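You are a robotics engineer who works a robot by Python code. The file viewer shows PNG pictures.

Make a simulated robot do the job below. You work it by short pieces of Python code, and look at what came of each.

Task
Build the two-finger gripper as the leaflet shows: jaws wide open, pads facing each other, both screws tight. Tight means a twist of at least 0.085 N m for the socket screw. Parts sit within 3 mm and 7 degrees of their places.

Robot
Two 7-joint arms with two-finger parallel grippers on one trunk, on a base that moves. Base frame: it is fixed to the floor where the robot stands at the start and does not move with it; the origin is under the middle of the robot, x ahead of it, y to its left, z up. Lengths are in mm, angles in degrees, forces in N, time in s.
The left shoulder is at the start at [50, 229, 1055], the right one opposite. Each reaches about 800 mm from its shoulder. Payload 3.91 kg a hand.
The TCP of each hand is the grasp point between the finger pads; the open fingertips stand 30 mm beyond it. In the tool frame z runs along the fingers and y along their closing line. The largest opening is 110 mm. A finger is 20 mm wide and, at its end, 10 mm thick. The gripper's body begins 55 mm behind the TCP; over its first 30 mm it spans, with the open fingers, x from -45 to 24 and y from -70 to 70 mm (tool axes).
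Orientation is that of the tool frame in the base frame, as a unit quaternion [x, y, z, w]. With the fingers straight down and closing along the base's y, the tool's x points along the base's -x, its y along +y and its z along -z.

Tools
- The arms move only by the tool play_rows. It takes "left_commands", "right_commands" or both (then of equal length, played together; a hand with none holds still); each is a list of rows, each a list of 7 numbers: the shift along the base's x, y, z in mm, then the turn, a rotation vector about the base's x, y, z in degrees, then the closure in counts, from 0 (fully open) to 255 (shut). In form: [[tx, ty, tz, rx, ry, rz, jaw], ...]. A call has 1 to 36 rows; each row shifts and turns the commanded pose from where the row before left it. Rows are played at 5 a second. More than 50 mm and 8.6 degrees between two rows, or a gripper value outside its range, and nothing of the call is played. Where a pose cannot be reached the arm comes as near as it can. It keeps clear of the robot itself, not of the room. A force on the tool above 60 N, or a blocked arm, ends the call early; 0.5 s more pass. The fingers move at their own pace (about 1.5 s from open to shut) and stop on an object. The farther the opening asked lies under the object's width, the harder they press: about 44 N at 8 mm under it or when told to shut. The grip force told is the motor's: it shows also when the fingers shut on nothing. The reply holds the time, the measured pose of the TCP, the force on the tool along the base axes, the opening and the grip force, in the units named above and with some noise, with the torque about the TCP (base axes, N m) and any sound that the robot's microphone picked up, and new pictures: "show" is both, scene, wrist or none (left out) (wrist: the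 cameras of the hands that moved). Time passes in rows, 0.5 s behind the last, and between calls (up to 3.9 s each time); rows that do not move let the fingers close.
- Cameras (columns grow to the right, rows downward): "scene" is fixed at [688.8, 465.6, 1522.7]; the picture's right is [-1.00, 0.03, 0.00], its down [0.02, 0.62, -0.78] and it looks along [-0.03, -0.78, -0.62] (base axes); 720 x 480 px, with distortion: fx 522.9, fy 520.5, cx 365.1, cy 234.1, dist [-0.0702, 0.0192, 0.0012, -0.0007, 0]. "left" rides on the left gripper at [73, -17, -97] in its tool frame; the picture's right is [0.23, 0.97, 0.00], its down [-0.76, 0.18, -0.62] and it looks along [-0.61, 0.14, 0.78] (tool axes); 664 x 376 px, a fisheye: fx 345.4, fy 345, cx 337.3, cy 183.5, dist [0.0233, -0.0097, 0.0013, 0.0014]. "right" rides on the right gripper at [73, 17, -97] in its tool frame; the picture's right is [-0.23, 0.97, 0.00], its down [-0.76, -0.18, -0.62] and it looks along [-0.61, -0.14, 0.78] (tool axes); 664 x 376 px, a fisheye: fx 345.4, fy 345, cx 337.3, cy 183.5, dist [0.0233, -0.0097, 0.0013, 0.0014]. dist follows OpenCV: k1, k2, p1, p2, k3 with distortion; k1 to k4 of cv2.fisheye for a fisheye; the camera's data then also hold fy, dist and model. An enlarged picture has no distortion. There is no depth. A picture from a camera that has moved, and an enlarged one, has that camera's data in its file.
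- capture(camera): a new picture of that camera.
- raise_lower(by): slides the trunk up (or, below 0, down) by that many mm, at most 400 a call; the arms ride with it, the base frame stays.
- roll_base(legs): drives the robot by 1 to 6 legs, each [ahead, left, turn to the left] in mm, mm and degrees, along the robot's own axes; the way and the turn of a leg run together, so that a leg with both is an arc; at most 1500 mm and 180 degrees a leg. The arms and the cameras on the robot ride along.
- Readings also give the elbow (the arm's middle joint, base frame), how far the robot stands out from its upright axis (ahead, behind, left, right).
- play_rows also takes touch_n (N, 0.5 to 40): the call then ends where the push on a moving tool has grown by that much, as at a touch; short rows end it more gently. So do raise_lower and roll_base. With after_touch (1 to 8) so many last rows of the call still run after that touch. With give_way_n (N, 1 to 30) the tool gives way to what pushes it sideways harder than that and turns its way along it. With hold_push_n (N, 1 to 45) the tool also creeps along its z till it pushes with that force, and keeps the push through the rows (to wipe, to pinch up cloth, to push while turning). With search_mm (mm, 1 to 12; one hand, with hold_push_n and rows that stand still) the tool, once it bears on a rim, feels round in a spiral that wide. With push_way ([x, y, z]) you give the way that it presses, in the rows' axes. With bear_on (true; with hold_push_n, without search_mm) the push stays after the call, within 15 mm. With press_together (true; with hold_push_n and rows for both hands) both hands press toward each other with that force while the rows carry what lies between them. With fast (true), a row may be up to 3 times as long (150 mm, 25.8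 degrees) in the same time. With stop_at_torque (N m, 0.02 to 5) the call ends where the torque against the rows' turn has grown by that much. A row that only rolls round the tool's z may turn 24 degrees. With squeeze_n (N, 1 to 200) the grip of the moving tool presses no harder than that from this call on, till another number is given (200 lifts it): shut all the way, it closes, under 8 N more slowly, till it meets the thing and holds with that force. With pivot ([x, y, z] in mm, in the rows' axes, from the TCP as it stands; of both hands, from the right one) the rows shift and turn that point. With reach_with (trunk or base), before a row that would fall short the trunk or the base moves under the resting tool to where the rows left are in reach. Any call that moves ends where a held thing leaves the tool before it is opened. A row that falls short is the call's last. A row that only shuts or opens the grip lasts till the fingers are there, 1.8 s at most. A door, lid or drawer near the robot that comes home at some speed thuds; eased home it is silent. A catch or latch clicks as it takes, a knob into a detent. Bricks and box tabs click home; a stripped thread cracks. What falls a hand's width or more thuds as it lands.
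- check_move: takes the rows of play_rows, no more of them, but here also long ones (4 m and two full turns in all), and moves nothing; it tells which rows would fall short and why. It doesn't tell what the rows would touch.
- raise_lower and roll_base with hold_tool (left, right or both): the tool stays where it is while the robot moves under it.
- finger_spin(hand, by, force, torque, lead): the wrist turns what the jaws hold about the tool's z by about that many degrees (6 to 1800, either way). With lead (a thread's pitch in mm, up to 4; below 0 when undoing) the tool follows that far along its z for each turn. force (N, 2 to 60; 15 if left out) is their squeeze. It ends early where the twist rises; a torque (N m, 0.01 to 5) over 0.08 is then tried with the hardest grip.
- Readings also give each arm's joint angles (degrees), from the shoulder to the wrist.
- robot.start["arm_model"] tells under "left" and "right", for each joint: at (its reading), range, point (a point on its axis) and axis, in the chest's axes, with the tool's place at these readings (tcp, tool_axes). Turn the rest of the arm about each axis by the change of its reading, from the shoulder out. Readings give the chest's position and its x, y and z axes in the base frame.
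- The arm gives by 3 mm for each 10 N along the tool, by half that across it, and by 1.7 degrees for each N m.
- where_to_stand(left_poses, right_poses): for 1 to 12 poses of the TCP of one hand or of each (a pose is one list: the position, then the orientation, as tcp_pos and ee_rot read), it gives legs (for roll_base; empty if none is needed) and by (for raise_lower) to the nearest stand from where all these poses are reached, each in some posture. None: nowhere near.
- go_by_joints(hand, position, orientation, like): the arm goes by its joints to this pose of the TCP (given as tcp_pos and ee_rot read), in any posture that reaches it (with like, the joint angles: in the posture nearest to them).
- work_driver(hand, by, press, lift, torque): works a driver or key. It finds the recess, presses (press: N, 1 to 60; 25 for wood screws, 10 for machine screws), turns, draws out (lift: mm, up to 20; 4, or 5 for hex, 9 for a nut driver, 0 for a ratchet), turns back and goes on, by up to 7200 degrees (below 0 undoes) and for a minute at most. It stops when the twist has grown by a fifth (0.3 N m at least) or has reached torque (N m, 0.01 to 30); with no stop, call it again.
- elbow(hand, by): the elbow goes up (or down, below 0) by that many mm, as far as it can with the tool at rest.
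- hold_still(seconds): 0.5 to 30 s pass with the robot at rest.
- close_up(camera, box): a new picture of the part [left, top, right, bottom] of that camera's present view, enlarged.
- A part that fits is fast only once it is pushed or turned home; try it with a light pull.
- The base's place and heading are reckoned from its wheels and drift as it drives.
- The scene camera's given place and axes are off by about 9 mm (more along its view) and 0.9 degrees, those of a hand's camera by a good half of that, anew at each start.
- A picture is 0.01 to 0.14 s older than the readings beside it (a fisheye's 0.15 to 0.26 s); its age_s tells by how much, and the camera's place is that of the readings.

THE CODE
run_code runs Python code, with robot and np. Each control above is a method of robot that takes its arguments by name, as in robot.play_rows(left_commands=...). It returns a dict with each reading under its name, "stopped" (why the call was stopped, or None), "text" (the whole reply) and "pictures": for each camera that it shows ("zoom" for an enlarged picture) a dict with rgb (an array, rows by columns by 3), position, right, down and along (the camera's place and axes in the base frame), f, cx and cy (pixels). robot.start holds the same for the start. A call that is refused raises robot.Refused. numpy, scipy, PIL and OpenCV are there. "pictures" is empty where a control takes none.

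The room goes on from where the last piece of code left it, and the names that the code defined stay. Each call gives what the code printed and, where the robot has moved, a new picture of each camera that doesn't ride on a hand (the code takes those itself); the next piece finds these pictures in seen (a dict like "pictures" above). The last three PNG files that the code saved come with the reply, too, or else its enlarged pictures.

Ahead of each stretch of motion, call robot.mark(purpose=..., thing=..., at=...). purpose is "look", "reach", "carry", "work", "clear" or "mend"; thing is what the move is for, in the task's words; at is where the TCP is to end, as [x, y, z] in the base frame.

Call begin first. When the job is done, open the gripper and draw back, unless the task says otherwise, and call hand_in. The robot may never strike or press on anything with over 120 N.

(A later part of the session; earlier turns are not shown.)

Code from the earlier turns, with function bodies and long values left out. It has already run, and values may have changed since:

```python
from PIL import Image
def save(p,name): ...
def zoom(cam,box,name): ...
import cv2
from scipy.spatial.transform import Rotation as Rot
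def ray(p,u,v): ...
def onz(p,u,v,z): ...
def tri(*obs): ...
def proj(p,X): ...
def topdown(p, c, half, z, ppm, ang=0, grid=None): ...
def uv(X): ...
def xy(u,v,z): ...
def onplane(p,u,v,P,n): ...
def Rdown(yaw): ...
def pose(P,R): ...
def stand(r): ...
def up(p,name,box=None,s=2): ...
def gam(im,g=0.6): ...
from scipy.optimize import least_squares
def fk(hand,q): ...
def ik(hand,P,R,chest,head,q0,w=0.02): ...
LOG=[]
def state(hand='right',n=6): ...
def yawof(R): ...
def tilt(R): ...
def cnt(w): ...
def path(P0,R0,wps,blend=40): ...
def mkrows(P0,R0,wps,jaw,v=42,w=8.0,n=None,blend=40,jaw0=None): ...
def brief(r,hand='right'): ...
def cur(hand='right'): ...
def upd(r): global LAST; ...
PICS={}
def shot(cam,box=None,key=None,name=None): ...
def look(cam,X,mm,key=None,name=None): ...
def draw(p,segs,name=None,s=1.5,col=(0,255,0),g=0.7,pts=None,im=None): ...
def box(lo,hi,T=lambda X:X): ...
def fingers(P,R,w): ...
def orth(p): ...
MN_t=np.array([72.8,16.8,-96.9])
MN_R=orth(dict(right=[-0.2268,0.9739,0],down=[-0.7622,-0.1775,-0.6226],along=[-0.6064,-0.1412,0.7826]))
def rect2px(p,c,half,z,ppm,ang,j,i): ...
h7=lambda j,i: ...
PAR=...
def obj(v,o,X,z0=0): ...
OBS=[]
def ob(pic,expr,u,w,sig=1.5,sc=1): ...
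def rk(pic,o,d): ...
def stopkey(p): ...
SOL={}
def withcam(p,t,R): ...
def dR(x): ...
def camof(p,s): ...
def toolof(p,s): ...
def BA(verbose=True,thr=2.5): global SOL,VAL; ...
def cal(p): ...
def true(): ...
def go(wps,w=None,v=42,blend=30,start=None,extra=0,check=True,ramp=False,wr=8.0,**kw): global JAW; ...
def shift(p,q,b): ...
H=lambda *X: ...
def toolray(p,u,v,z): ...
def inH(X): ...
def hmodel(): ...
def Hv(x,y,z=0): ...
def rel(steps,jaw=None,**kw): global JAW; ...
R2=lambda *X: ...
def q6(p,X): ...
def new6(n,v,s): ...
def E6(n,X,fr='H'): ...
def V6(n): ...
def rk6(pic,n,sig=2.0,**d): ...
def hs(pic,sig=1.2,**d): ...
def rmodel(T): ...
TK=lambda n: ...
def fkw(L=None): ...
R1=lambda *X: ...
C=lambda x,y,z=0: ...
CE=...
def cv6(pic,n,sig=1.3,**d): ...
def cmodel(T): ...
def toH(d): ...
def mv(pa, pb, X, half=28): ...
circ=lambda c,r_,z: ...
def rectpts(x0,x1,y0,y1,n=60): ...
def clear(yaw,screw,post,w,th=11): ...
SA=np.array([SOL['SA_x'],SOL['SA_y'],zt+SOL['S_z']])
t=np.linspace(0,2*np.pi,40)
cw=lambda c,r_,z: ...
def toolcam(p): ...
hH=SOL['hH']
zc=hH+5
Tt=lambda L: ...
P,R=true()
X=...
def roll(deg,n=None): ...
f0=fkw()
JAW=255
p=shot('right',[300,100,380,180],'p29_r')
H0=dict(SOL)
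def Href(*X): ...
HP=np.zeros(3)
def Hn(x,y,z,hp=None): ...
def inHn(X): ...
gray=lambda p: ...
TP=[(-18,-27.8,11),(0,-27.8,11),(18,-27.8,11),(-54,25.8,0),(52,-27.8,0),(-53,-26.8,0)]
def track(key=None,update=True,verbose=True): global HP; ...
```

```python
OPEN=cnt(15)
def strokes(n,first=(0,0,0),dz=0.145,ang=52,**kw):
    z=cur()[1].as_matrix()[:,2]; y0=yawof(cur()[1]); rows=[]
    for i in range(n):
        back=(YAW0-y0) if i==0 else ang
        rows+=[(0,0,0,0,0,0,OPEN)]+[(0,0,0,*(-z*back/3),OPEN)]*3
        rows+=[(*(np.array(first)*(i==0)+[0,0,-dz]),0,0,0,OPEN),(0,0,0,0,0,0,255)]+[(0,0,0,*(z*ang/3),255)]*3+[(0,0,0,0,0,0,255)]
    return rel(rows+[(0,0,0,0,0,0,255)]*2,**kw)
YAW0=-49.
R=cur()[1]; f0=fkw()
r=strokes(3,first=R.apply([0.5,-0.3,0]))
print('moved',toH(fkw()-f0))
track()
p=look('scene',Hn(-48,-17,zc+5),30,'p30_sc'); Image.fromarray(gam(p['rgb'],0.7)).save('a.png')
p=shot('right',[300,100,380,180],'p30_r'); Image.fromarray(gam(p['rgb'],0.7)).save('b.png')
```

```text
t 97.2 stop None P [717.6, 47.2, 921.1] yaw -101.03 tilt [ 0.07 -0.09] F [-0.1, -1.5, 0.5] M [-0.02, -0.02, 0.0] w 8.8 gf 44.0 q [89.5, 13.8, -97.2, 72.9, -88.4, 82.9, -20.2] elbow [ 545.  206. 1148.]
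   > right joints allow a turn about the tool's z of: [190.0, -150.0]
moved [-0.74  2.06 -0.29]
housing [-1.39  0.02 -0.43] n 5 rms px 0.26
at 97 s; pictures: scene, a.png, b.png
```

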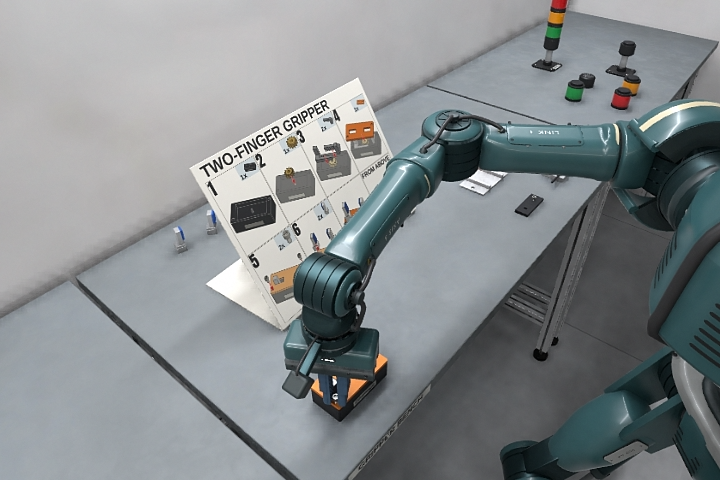

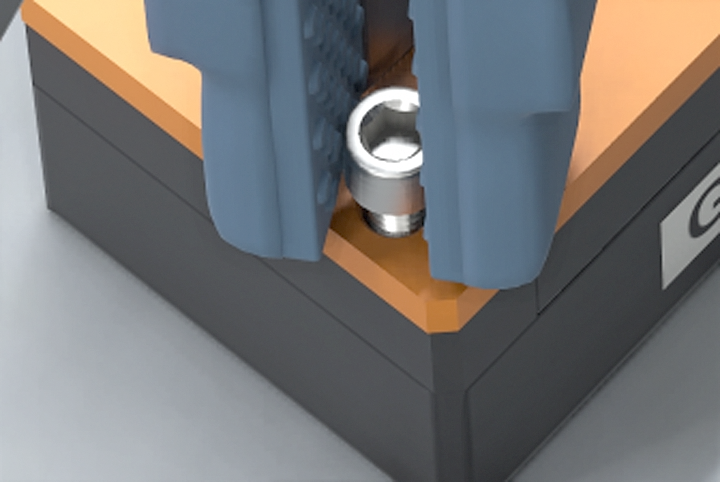

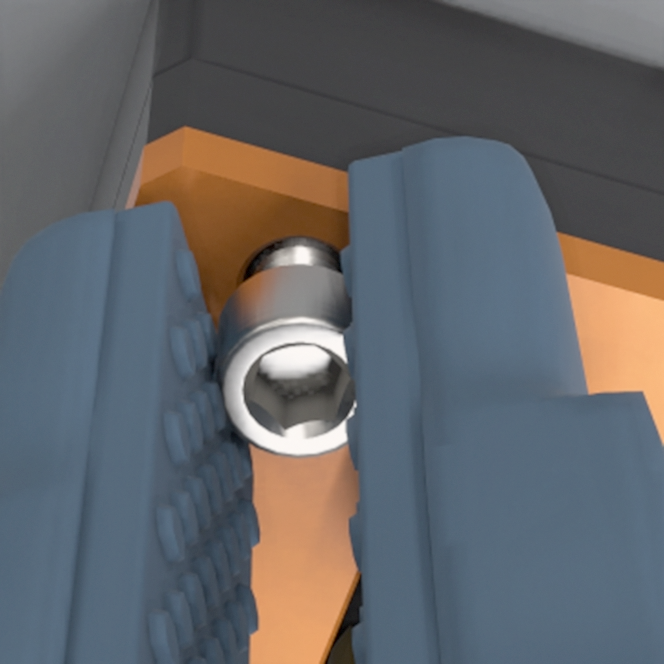

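```python
f0=fkw(); R=cur()[1]
r=strokes(3,first=R.apply([-0.5,0.1,0]))
print('moved',toH(fkw()-f0))
track()
p=look('scene',Hn(-48,-17,zc+5),30,'p31_sc'); Image.fromarray(gam(p['rgb'],0.7)).save('a.png')
p=shot('right',[300,100,380,180],'p31_r'); Image.fromarray(gam(p['rgb'],0.7)).save('b.png')
```

```text
t 105.8 stop None P [718.7, 46.3, 919.8] yaw -100.87 tilt [ 0.16 -0.02] F [-0.2, -0.1, 0.0] M [-0.02, -0.01, -0.01] w 8.4 gf 43.2 q [89.5, 14.0, -97.5, 73.3, -88.5, 82.5, -20.1] elbow [ 544.  206. 1148.]
   > right joints allow a turn about the tool's z of: [190.0, -150.0]
moved [ 1.04 -2.61 -0.1 ]
housing [ 0.05  0.12 -0.4 ] n 5 rms px 0.29
at 106 s; pictures: scene, a.png, b.png
```

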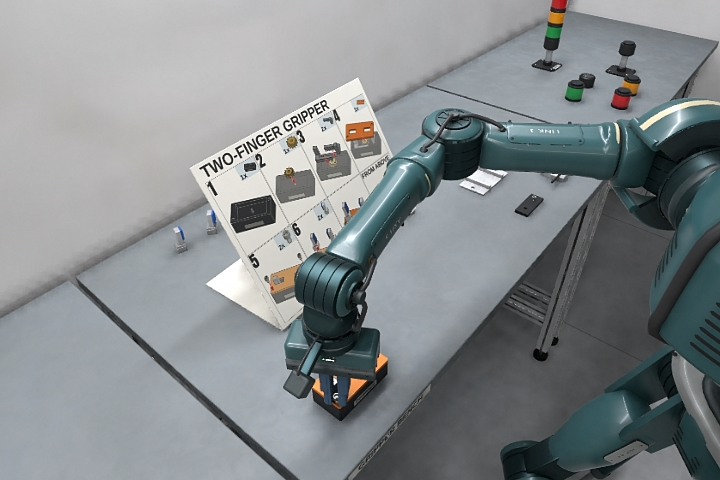

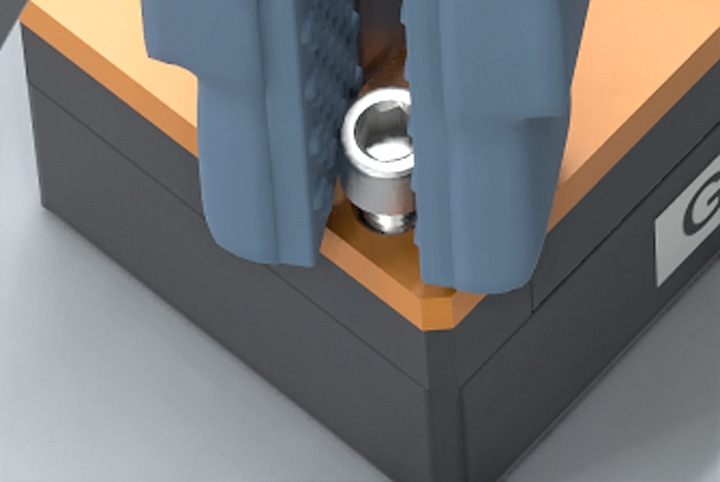

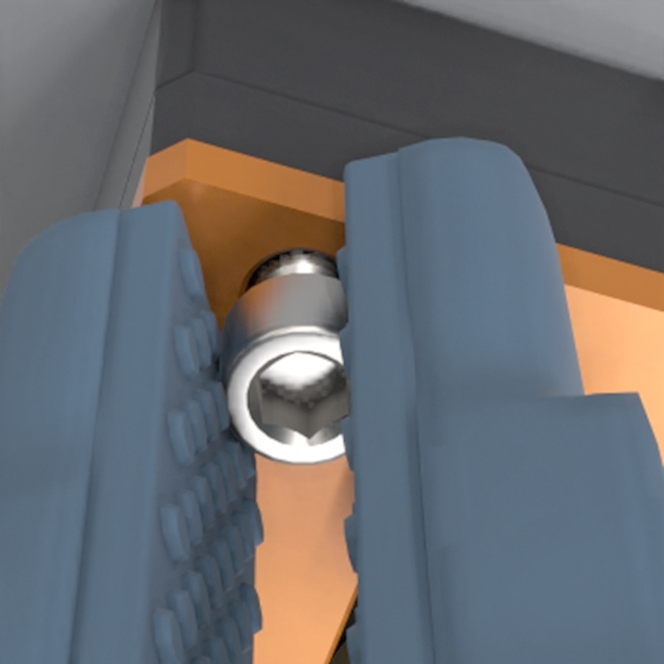

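```python
def circn(c,r_,z): return np.array([Hn(c[0]+r_*np.cos(a),c[1]+r_*np.sin(a),z) for a in t])
def axisz(p,u,v,c):
    r=least_squares(lambda z:proj(p,Hn(c[0],c[1],z[0]))[0]-[u,v],[45.]); return round(float(r.x[0]),2),r.fun.round(1)
LF=(-48.07,-16.98); RB=(48.07,16.98)
p=look('scene',Hn(-48,-17,zc+4),14,'p31_z'); p=cal(p)
print(axisz(cal('p31_sc'),385,129,LF))
zh=axisz(cal('p31_sc'),385,129,LF)[0]
Image.fromarray(gam(p['rgb'],0.7)).save('b.png')
draw(p,[circn(LF,5,zh-0.6),circn(LF,5,zh-6),circn(LF,3.8,36.4)],'a.png',s=1.3)
```

```text
(46.52, array([ 4.2, -0.3]))
at 106 s; pictures: b.png, a.png
```

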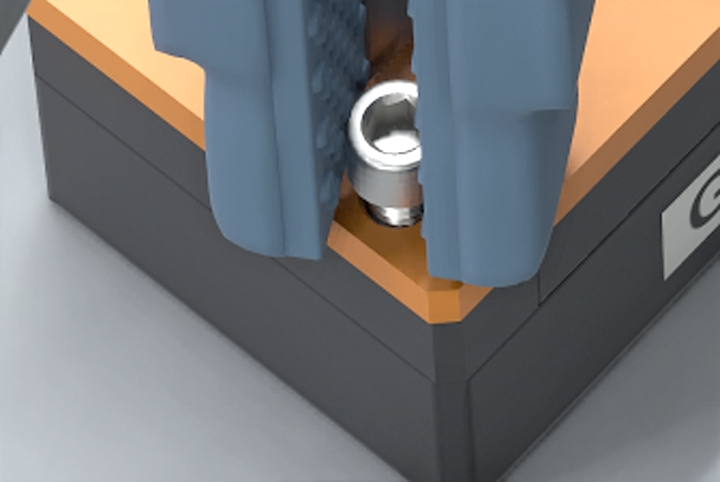

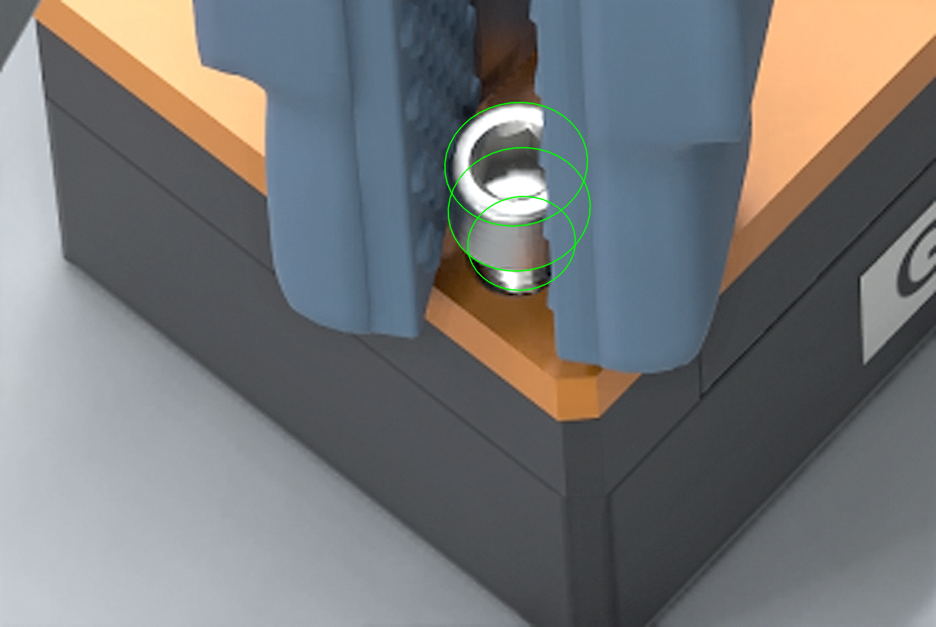

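```python
hp=HP.copy()
def ringfit(p,u,v,rad):
    # centre of the bright ring by matching with the last picture
    return u,v
ref=cal('p31_sc'); A=gray(ref); T_=A[84:176,338:402]
for k,h in [('p29_sc',(-1.58,-0.34,-0.01)),('p30_sc',(-1.39,0.02,-0.43)),('p31_sc',hp)]:
    HP=np.array(h); p=cal(k); s=ref['f']/p['f']; B=cv2.resize(gray(p),None,fx=s,fy=s,interpolation=cv2.INTER_CUBIC)
    R_=cv2.matchTemplate(B,T_,cv2.TM_CCOEFF_NORMED); _,mx,_,(j,i)=cv2.minMaxLoc(R_)
    u=(j+385-338+0.5)/s-0.5; v=(i+129-84+0.5)/s-0.5
    print(k,round(mx,2),round(u,1),round(v,1),axisz(p,u,v,LF))
HP=hp
p=look('scene',Hn(-48,-17,zc+5),30); 
for k,(u,v) in [('p28_r',(291,368)),('p29_r',(291,368)),('p30_r',(299,390)),('p31_r',(303,398))]: print(k,toolray(k,u,v,25),toolray(k,u,v,23.5))
for L in LOG[-5:]: print(L['time_s'],fkw(L),L['right_tcp_pos'],L['chest position'])
```

```text
p29_sc 0.97 275.3 365.6 (47.72, array([ 2.3, -0.2]))
p30_sc 0.97 390.0 129.0 (47.04, array([ 3.7, -0.3]))
p31_sc 1.0 385.0 129.0 (46.52, array([ 4.2, -0.3]))
p28_r [ 0.05 -0.5  25.  ] [ 0.96 -0.28 23.5 ]
p29_r [ 0.05 -0.5  25.  ] [ 0.96 -0.28 23.5 ]
p30_r [-1.52 -0.39 25.  ] [-0.59 -0.17 23.5 ]
p31_r [-2.11 -0.28 25.  ] [-1.17 -0.07 23.5 ]
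83.8 [718.16  45.88 928.7 ] [718.0, 45.4, 929.2] [192.7, 88.9, 1151.1]
86.5 [718.75  46.98 921.52] [719.2, 46.7, 921.0] [192.6, 88.9, 1151.1]
88.1 [718.02  46.38 921.08] [718.5, 46.0, 920.2] [192.3, 89.0, 1151.1]
97.2 [720.06  45.58 920.79] [717.6, 47.2, 921.1] [193.8, 87.6, 1152.6]
105.8 [717.41  46.51 920.69] [718.7, 46.3, 919.8] [191.7, 89.2, 1154.1]
at 106 s; pictures: 357_zoom.png
```

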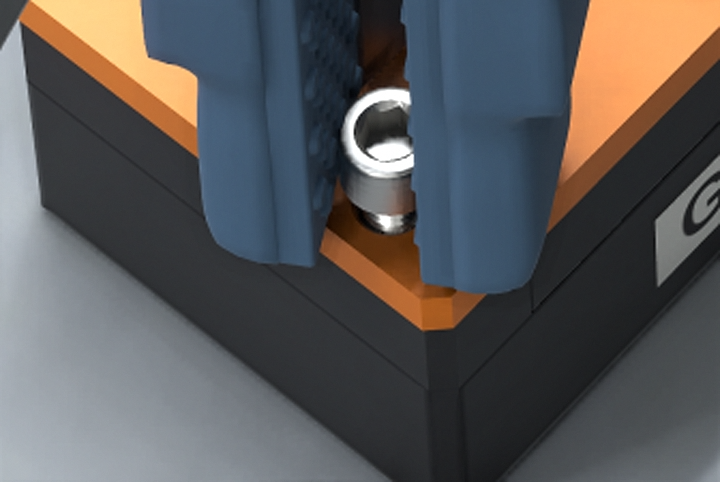

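```python
HT=T_.copy(); HTf=ref['f']
def headz(c,key=None):
    p=cal(look('scene',Hn(c[0],c[1],zc+5),30,key)); s=HTf/p['f']; B=cv2.resize(gray(p),None,fx=s,fy=s,interpolation=cv2.INTER_CUBIC)
    R_=cv2.matchTemplate(B,HT[:70],cv2.TM_CCOEFF_NORMED); _,mx,_,(j,i)=cv2.minMaxLoc(R_)
    u=(j+385-338+0.5)/s-0.5; v=(i+129-84+0.5)/s-0.5
    return axisz(p,u,v,c)+(round(mx,2),)
WT=gray(PICS['p31_r'])[345:466,222:335]
def headtool(z):
    p=shot('right',[300,100,380,180]); R_=cv2.matchTemplate(gray(p),WT,cv2.TM_CCOEFF_NORMED); _,mx,_,(j,i)=cv2.minMaxLoc(R_)
    return toolray(p,j+303-222,i+398-345,z),round(mx,2)
def tcpz(): return (true()[0][2]-H0['zt'])
first=cur()[1].apply([-0.8,0,0]); nst=7
for k in range(4):
    r=strokes(3,first=first,dz=0.1); nst+=3
    track(); hz=headz(LF,'cur'); ht=headtool(tcpz()-hz[0]); print('strokes',nst,'head',hz,'tcp z',round(tcpz(),2),'in tool',ht)
    first=cur()[1].apply([ht[0][0]*0.6,0,0]) if abs(ht[0][0])>0.8 and ht[1]>0.8 else np.zeros(3)
    if r['stopped'] or abs(HP[2])>3 or hz[0]<43.9 or hz[2]<0.8: break
save(PICS['cur'],'a.png'); shot('right',[300,100,380,180],None,'b.png')
```

```text
t 115.3 stop None P [720.0, 45.2, 920.5] yaw -101.12 tilt [ 0.15 -0.18] F [0.0, 1.5, -0.3] M [0.07, -0.06, 0.0] w 8.7 gf 44.2 q [89.3, 13.9, -97.6, 73.0, -88.7, 82.5, -20.2] elbow [ 543.  205. 1149.]
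   > right joints allow a turn about the tool's z of: [190.0, -150.0]
housing [-0.13  1.01 -1.37] n 5 rms px 0.86
strokes 10 head (46.62, array([ 1.5, -0.1]), 0.97) tcp z 69.38 in tool (array([-0.4 , -0.12, 22.76]), 0.97)
t 123.9 stop None P [719.5, 45.4, 921.0] yaw -101.20 tilt [-0.09 -0.07] F [-0.9, -1.4, 0.4] M [0.01, 0.0, 0.02] w 8.7 gf 43.8 q [89.6, 13.9, -97.4, 73.0, -88.2, 82.9, -20.3] elbow [ 545.  207. 1148.]
   > right joints allow a turn about the tool's z of: [190.0, -150.0]
housing [ 0.1   0.31 -0.95] n 5 rms px 0.26
strokes 13 head (45.73, array([ 5.3, -0.4]), 0.98) tcp z 70.49 in tool (array([-0.5 , -0.15, 24.76]), 0.97)
t 132.4 stop None P [718.6, 46.5, 921.5] yaw -100.87 tilt [-0.03 -0.32] F [-0.2, -0.6, 0.6] M [0.0, 0.01, -0.01] w 8.3 gf 44.6 q [88.6, 13.8, -96.2, 72.9, -89.5, 83.6, -20.4] elbow [ 543.  208. 1143.]
   > right joints allow a turn about the tool's z of: [190.0, -150.0]
housing [-0.18  0.12 -0.94] n 5 rms px 0.24
strokes 16 head (45.15, array([ 5.1, -0.4]), 0.98) tcp z 70.55 in tool (array([-0.98, -0.2 , 25.4 ]), 0.98)
t 141.3 stop None P [717.4, 44.2, 919.8] yaw -100.87 tilt [0.25 0.06] F [-0.6, 0.9, 1.7] M [0.0, 0.0, 0.01] w 8.8 gf 43.9 q [88.9, 14.3, -96.4, 73.5, -89.4, 83.3, -20.2] elbow [ 544.  205. 1144.]
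   > right joints allow a turn about the tool's z of: [190.0, -150.0]
housing [ 0.28  0.06 -1.05] n 5 rms px 0.19
strokes 19 head (44.93, array([ 4.1, -0.3]), 0.97) tcp z 69.44 in tool (array([ 0.26, -0.03, 24.51]), 0.96)
at 141 s; pictures: scene, a.png, b.png
```

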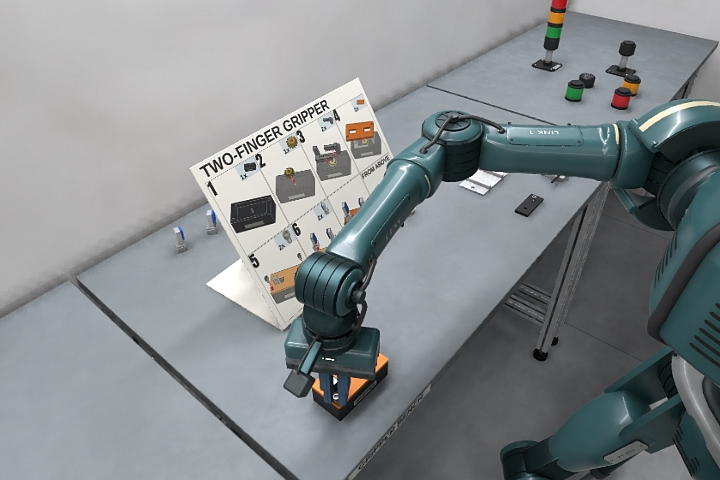

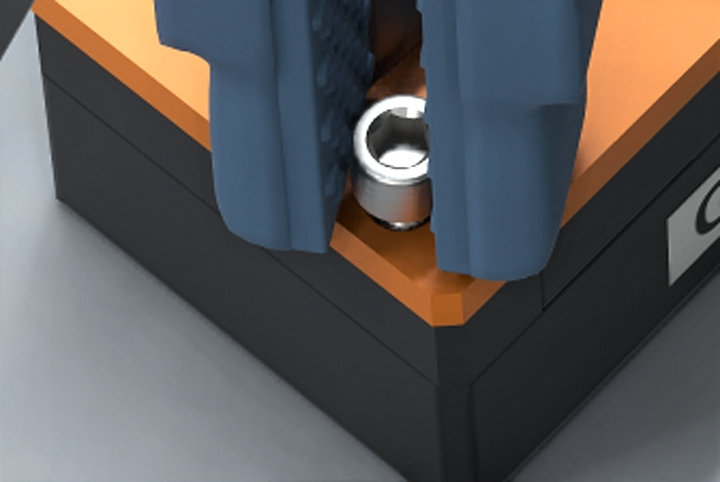

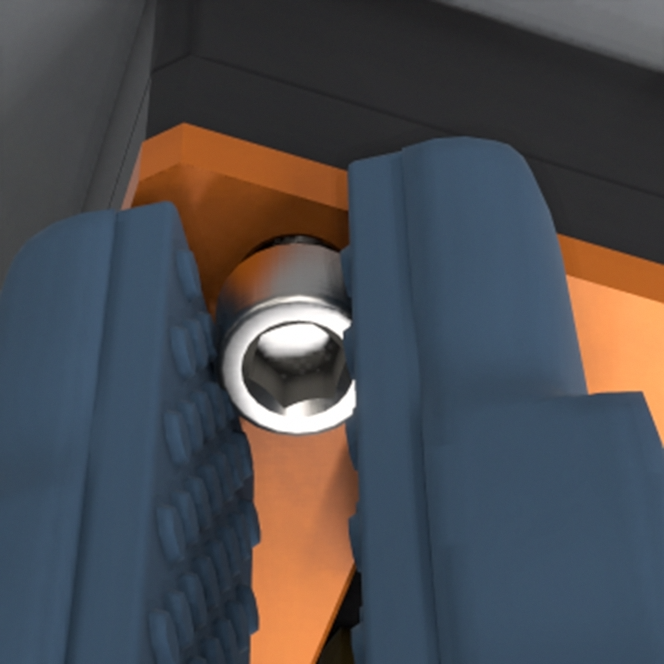

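```python
for k in range(4):
    r=strokes(3,first=first,dz=0.15 if tcpz()>68.3 else 0.0); nst+=3
    track(); hz=headz(LF,'cur'); ht=headtool(tcpz()-hz[0]); print('strokes',nst,'head',hz,'tcp z',round(tcpz(),2),'in tool',ht)
    first=cur()[1].apply([ht[0][0]*0.6,0,0]) if abs(ht[0][0])>0.8 and ht[1]>0.8 else np.zeros(3)
    if r['stopped'] or abs(HP[2])>3.5 or hz[0]<43.4 or hz[2]<0.8: break
save(PICS['cur'],'a.png'); shot('right',[300,100,380,180],None,'b.png')
```

```text
t 152.6 stop None P [717.5, 44.5, 918.8] yaw -100.87 tilt [ 0.31 -0.19] F [0.8, -0.1, 0.1] M [-0.1, 0.04, -0.04] w 8.2 gf 43.9 q [87.5, 14.2, -96.3, 73.4, -90.8, 82.6, -20.0] elbow [ 543.  204. 1146.]
   > right joints allow a turn about the tool's z of: [190.0, -150.0]
housing [ 0.09 -0.32 -0.82] n 5 rms px 0.61
strokes 22 head (44.38, array([ 5.3, -0.4]), 0.99) tcp z 68.89 in tool (array([ 0.14, -0.12, 24.51]), 0.98)
t 161.1 stop None P [718.0, 45.8, 917.3] yaw -101.03 tilt [ 0.22 -0.27] F [-1.3, 0.9, 0.8] M [-0.02, -0.07, -0.02] w 8.4 gf 44.0 q [86.8, 14.1, -95.7, 73.1, -91.3, 83.0, -20.1] elbow [ 544.  207. 1144.]
   > right joints allow a turn about the tool's z of: [190.0, -150.0]
housing [ 0.62 -0.31 -0.99] n 5 rms px 0.1
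strokes 25 head (43.98, array([ 3.8, -0.3]), 0.97) tcp z 67.48 in tool (array([ 0.08, -0.01, 23.5 ]), 0.96)
t 169.7 stop None P [718.3, 45.4, 917.8] yaw -101.28 tilt [-0.05 -0.48] F [-0.1, -1.5, 0.6] M [0.02, -0.01, -0.03] w 8.3 gf 44.1 q [86.8, 13.9, -95.5, 72.7, -91.2, 83.4, -20.0] elbow [ 545.  207. 1146.]
   > right joints allow a turn about the tool's z of: [190.0, -150.0]
housing [ 0.07 -0.46 -1.19] n 5 rms px 0.19
strokes 28 head (43.41, array([ 4.2, -0.3]), 0.98) tcp z 68.39 in tool (array([ 0.81, -0.08, 24.98]), 0.97)
t 178.2 stop None P [718.3, 46.2, 917.0] yaw -101.03 tilt [-0.03 -0.32] F [0.8, -0.5, -0.3] M [0.05, -0.04, 0.01] w 8.4 gf 44.2 q [86.2, 14.0, -95.0, 72.8, -92.0, 83.4, -20.2] elbow [ 542.  207. 1141.]
   > right joints allow a turn about the tool's z of: [190.0, -150.0]
housing [ 0.17 -0.61 -1.08] n 5 rms px 0.54
strokes 31 head (43.39, array([ 4.3, -0.3]), 0.97) tcp z 67.19 in tool (array([ 0.28,  0.04, 23.8 ]), 0.98)
at 178 s; pictures: scene, a.png, b.png
```

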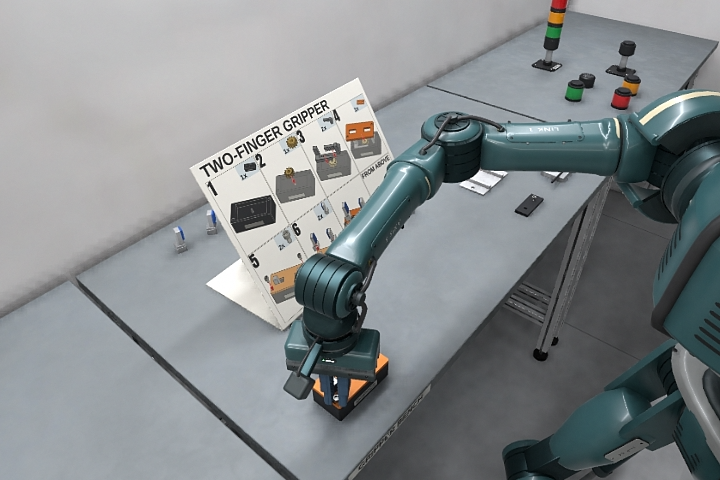

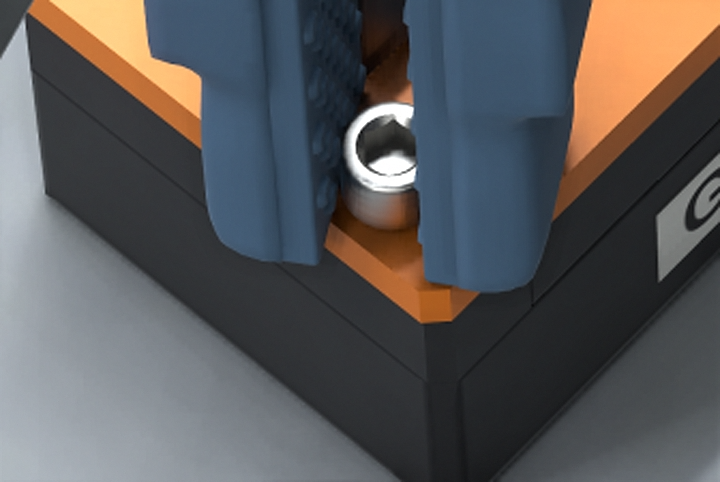

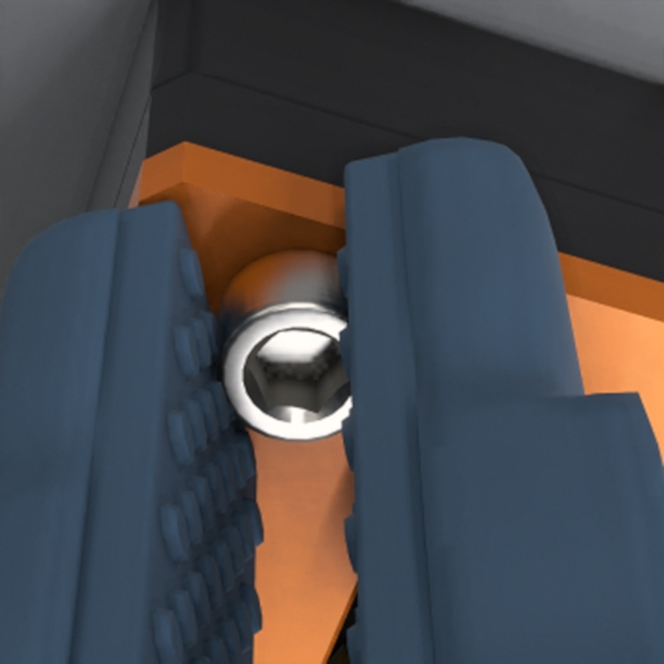

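```python
P,R=true()
robot.mark(purpose='clear',thing='screw',at=list(P+[0,0,35]))
r=rel([(0,0,0,0,0,0,cnt(16))])
if r['right_gripper_width']<13: r=rel([(0,0,0)])
robot.mark(purpose='reach',thing='second screw',at=list(SA+[0,0,28]))
rows=mkrows(P,R,[(P+[0,0,52],R),(SA+[0,0,85],Rdown(-50)),(SA+[0,0,28],Rdown(-50))],cnt(24),v=42,blend=22)
for i in range(4): rows[i][6]=cnt(16)
rows+=[[0,0,0,0,0,0,cnt(24)]]*2; JAW=cnt(24)
tt=robot.check_move(right_commands=rows)['text']; print(len(rows),tt)
if 'short' not in tt:
    r=upd(robot.play_rows(right_commands=rows)); brief(r)
    p=look('right',SA,75,'p32_r'); Image.fromarray(gam(p['rgb'],0.7)).save('a.png')
    p=look('scene',SA,60,'p32_sc'); Image.fromarray(gam(p['rgb'],0.7)).save('b.png')
    p=track('p32_h'); Image.fromarray(gam(p['rgb'],0.7)).save('c.png')
```

```text
t 178.8 stop None P [718.2, 46.2, 916.9] yaw -100.87 tilt [-0.03 -0.32] F [0.1, 0.7, -0.1] M [-0.03, -0.01, 0.02] w 16.1 gf 0.2 q [86.2, 14.0, -95.0, 72.8, -92.0, 83.4, -20.3] elbow [ 542.  207. 1141.]
   > right joints allow a turn about the tool's z of: [190.0, -150.0]
23 every row is in reach
t 183.9 stop None P [292.8, -470.0, 893.7] yaw -49.80 tilt [-0.21  0.1 ] F [-0.8, 1.4, 0.3] M [0.0, 0.01, 0.02] w 24.4 gf 0.1 q [92.5, 138.5, -105.7, 119.4, -98.6, 78.9, -148.6] elbow [ 249. -261. 1144.]
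   > right joints allow a turn about the tool's z of: [320.0, -20.0]
housing [ 0.2  -0.53 -1.07] n 5 rms px 0.16
at 184 s; pictures: scene, a.png, b.png, c.png
```

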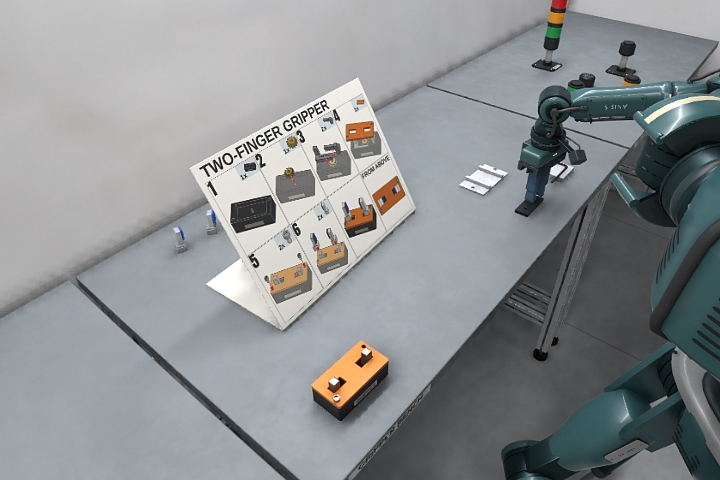

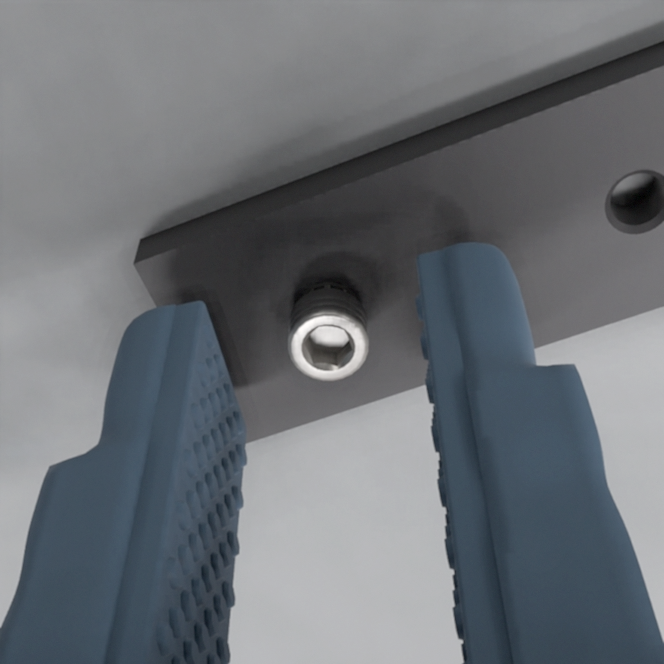

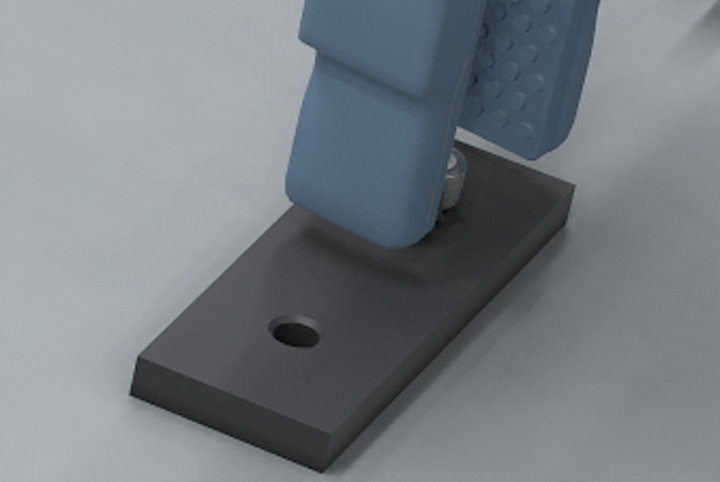

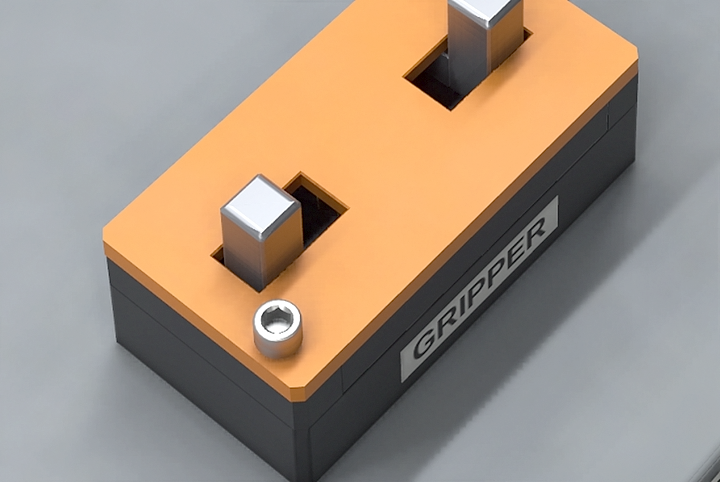

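```python
def local(obs,unk,verbose=True,stopsig=0.8):
    # obs: (pic, expr, u, v, sigma); unk: name->(value,sigma); H() is the housing where it is now
    keys=sorted({o[0] for o in obs}); names=list(unk); pv=np.array([unk[n] for n in names],float).reshape(-1,2)
    wp=[PICS[k] for k in keys if PICS[k]['cam']=='right']; st=PICS[keys[0]]['st']; tk=('p',st['time_s'])
    code=[compile(o[1],'e','eval') for o in obs]
    def res(x,detail=False):
        s=dict(SOL); s.update(zip(names,x[6:])); s[tk]=x[:6]
        P,R=toolof(PICS[keys[0]],s); Rm=R.as_matrix(); w=st['right_gripper_width']
        out=[x[:6]/([stopsig]*3+[.12]*3),(x[6:]-pv[:,0])/pv[:,1]]
        if wp: out+=[(P+R.apply(MN_t)-wp[0]['position'])/stopsig,np.degrees((R*MN_R*orth(wp[0]).inv()).as_rotvec())/0.12]
        env={k:v for k,v in s.items() if isinstance(k,str)}; env['np']=np
        for o in [n[:-2] for n in env if n.endswith('_a')]: env[o]=(lambda o:lambda *X:obj(s,o,X))(o)
        hp=np.array([s.get('dhx',0),s.get('dhy',0),s.get('dha',0)])+HP
        env['H']=lambda *X:Hn(*X,hp); env['F']=lambda a,b:P+Rm@np.array([a*s['fa'],b*(w/2+s['fd']),30-s['fe']]); env['T']=lambda *X:P+Rm@np.array(X)
        cams={k:camof(PICS[k],s) for k in keys}; cams={k:(a,b.as_matrix()) for k,(a,b) in cams.items()}
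        E=[]
        for o,c_ in zip(obs,code):
            p=PICS[o[0]]; c=(np.array(eval(c_,env))-cams[o[0]][0])@cams[o[0]][1]
            E.append((c[:2]/c[2]*p['f']+[p['cx'],p['cy']]-o[2:4])/o[4])
        if detail: return np.array(E)
        return np.concatenate(out+E)
    r=least_squares(res,np.r_[np.zeros(6),pv[:,0]],loss='soft_l1',f_scale=2,x_scale='jac')
    SOL[tk]=r.x[:6]; sd=np.sqrt(np.diag(np.linalg.inv(r.jac.T@r.jac))); E=res(r.x,True)
    out=dict(zip(names,r.x[6:]))
    if verbose:
        print('rms %.2f'%np.sqrt((E**2).mean()),'tool',r.x[:6],sd[:3],', '.join('%s %.2f(%.2f)'%(n,out[n],d) for n,d in zip(names,sd[6:])))
        for o,e in zip(obs,E):
            if np.abs(e).max()>2.5: print('  off',o[0],o[1],e*o[4])
    return out
def O(pic,sig,*items): return [(pic,e,u,v,sig) for e,u,v in items]
o=local(O('p32_r',1.5,('(ax,ay,zt+S_z)',329,346),('B(bl,0,0)',141,239),('B(bl,0,bh)',134,263),('(SB_x,SB_y,zt+bh)',639,201))+O('p32_sc',2,('F(1,-1)',532,160),('F(-1,-1)',457,126),('F(1,1)',435,226),('B(0,0,0)',324,473),('B(0,bw,0)',129,395),('B(bl,0,bh)',575,185)),dict(ax=(SA[0],1),ay=(SA[1],1)))
P,R=true(); e=R.inv().apply(np.array([o['ax'],o['ay'],SA[2]])-P); print(e)
p=look('scene',Hn(40,10,zc+5),45,'p32_h2'); Image.fromarray(gam(p['rgb'],0.6)).save('a.png')
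```

```text
rms 4.76 tool [ 0.69 -0.38  0.21  0.   -0.08 -0.03] [0.13 0.2  0.28] ax 293.40(0.23), ay -469.82(0.24)
  off p32_sc F(-1,-1) [-35.22 -22.51]
[ 0.41  0.31 29.27]
at 184 s; pictures: a.png
```

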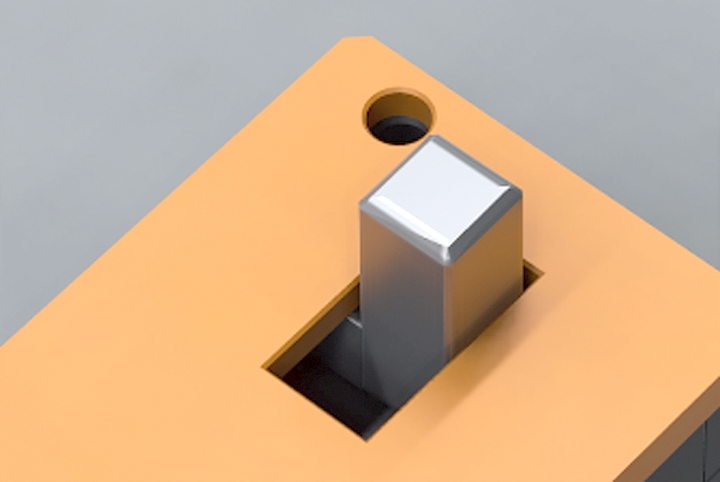

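```python
pc=cal('p32_h2'); zc=36.5
print('cover hole RB',inHn(onz(pc,399,116,H0['zt']+zc)),'post',inHn(onz(pc,441,192,H0['zt']+51.4)),'left post',inHn(onz(cal('p32_h'),261,204,H0['zt']+51.4)))
d=R.apply([e[0],e[1],5.2])
robot.mark(purpose='reach',thing='second screw',at=list(P+d))
r=rel([(*(d*0.6),0,0,0,cnt(20)),(*(d*0.4),0,0,0,cnt(17)),(0,0,0,0,0,0,cnt(16)),(0,0,0,0,0,0,255),(0,0,0,0,0,0,255)])
P=(P+d+true()[0])/2
p=shot('right',[300,100,380,180],'p33_r'); Image.fromarray(gam(p['rgb'],0.7)).save('a.png')
print(headtool(24.2))
```

```text
cover hole RB [47.48 16.61 36.5 ] post [33.86 -0.74 51.4 ] left post [-34.8  -0.6  51.4]
t 185.4 stop None P [294.2, -469.3, 887.6] yaw -49.80 tilt [-0.21  0.1 ] F [0.1, -0.1, -0.3] M [0.0, 0.01, -0.01] w 8.4 gf 44.3 q [92.5, 138.4, -106.8, 119.3, -99.2, 78.0, -148.3] elbow [ 253. -257. 1144.]
   > right joints allow a turn about the tool's z of: [320.0, -20.0]
(array([-1.14,  0.24, 24.2 ]), 0.65)
at 185 s; pictures: scene, a.png
```

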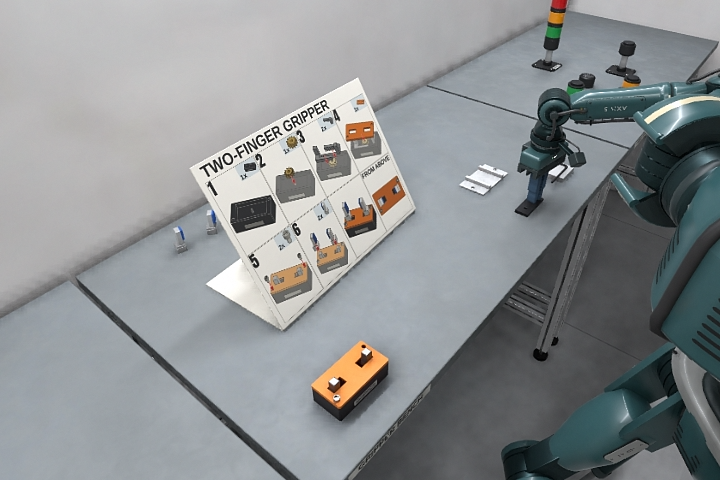

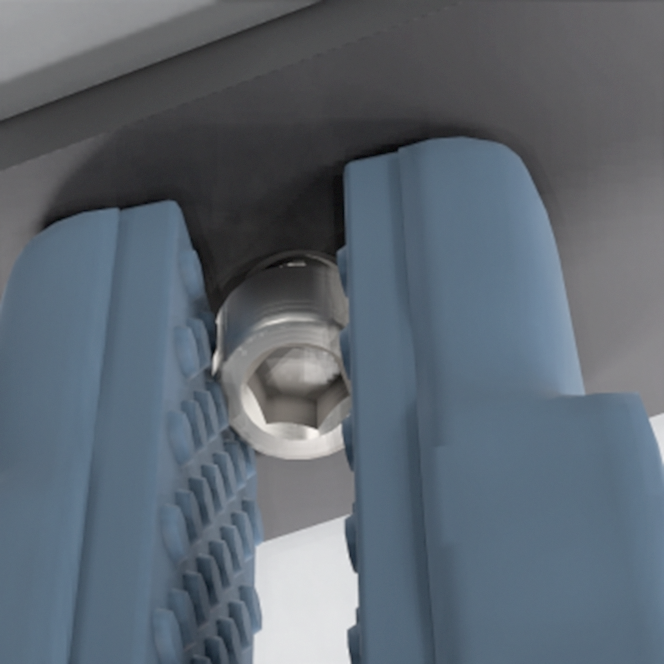

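```python
ht=toolray('p33_r',298,392,23.6); print(ht)
Rs=Rdown(-50)
tgt=Hn(48.0,16.9,zc+4.5+39.8)-Rs.apply([ht[0],ht[1],0])
robot.mark(purpose='carry',thing='second screw',at=list(tgt))
r=go([(P+[0,0,52],Rs),(tgt+[0,0,24],Rs),(tgt,Rs)],v=32,blend=16,extra=2,start=(P,cur()[1]))
if not r['stopped']:
    p=look('right',Hn(35,5,zc+5),85,'p34_r'); Image.fromarray(gam(p['rgb'],0.7)).save('a.png')
    p=shot('right',[300,100,380,180],'p34_r2'); Image.fromarray(gam(p['rgb'],0.7)).save('b.png')
    p=look('scene',Hn(42,10,zc+5),45,'p34_sc'); Image.fromarray(gam(p['rgb'],0.7)).save('c.png')
```

```text
[-0.77 -0.27 23.6 ]
t 190.3 stop None P [679.5, -48.6, 929.5] yaw -49.65 tilt [0.2  0.16] F [0.4, -0.2, 0.3] M [0.02, 0.01, 0.01] w 8.4 gf 43.9 q [89.9, 33.2, -96.8, 93.3, -90.7, 83.0, -70.4] elbow [ 580.  110. 1155.]
   > right joints allow a turn about the tool's z of: [240.0, -100.0]
at 190 s; pictures: scene, a.png, b.png, c.png
```

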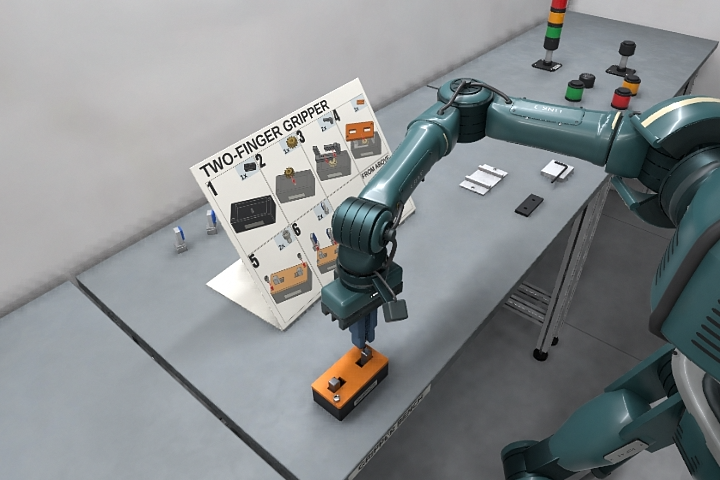

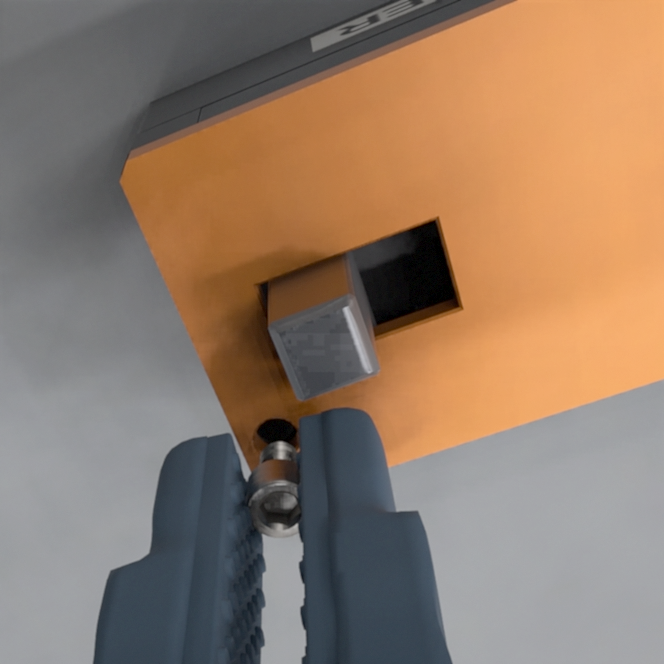

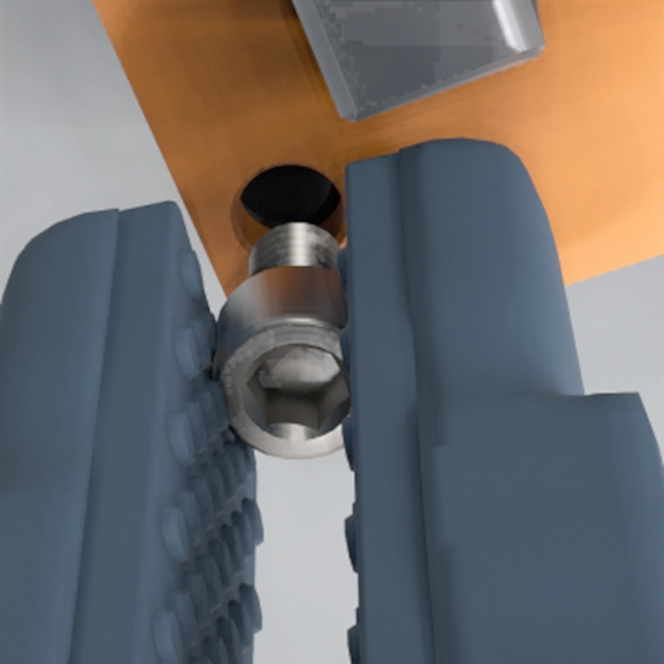

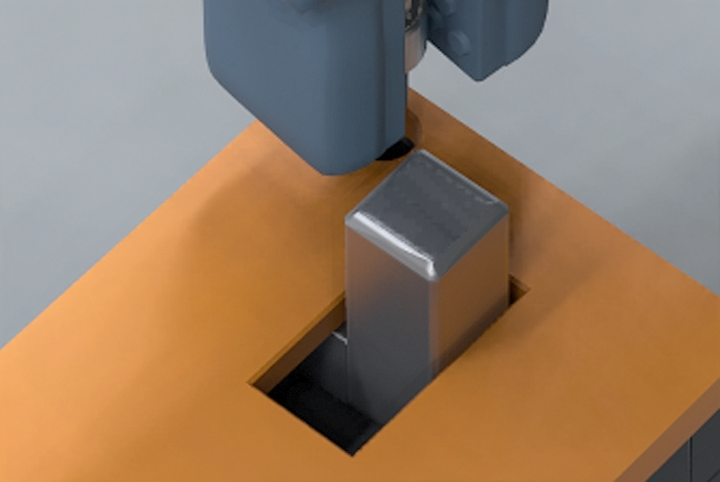

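```python
def CV(k): return 'H(*q6((cx_,cy_,36.55,ca_,0,0),%s))'%CE[k]
CU=dict(cx_=(-0.4,1),cy_=(-0.4,1),ca_=(0,0.7))
o=local(O('p34_r',1.3,(CV('RoF'),254,284),(CV('RiF'),439,216),(CV('RiB'),464,309),(CV('cRF'),128,161),(CV('cRF2'),120,181),('H(Hx-2,-Hy,0)',150,102),('H(px,-Hy,hH-pd)',201,107))+O('p34_r2',3,(CV('hRB'),290,213))+O('p34_sc',2,(CV('RiB'),246,382),(CV('RiF'),353,458),(CV('RoF'),531,290),('F(1,-1)',478,82),('F(1,1)',406,134)),CU)
P,R=true(); tip=inHn(P+R.apply([ht[0],ht[1],39.8])); print('tcp',inHn(P),'tip',tip,'cover hole',q6((o['cx_'],o['cy_'],36.5,o['ca_'],0,0),(48.07,16.98,0)))
c0=ht[:2]; M=[R.apply(l)+P for l in [cw(c0,5,24.2),cw(c0,5,29.6),cw(c0,3,39.1),cw(c0,2.4,39.8)]]
draw(cal('p34_r2'),M+[circn(RB,3.8,36.5)],'a.png',s=1.3); draw(cal('p34_sc'),M+[circn(RB,3.8,36.5)],'b.png',s=1.3)
```

```text
rms 0.68 tool [-0.27  0.41 -1.   -0.1  -0.07 -0.08] [0.12 0.16 0.26] cx_ -0.67(0.10), cy_ -0.31(0.14), ca_ -0.11(0.18)
tcp [47.35 17.5  78.21] tip [47.57 18.34 38.41] cover hole (np.float64(47.43072420887839), np.float64(16.576069659610333), np.float64(36.5))
at 190 s; pictures: a.png, b.png
```

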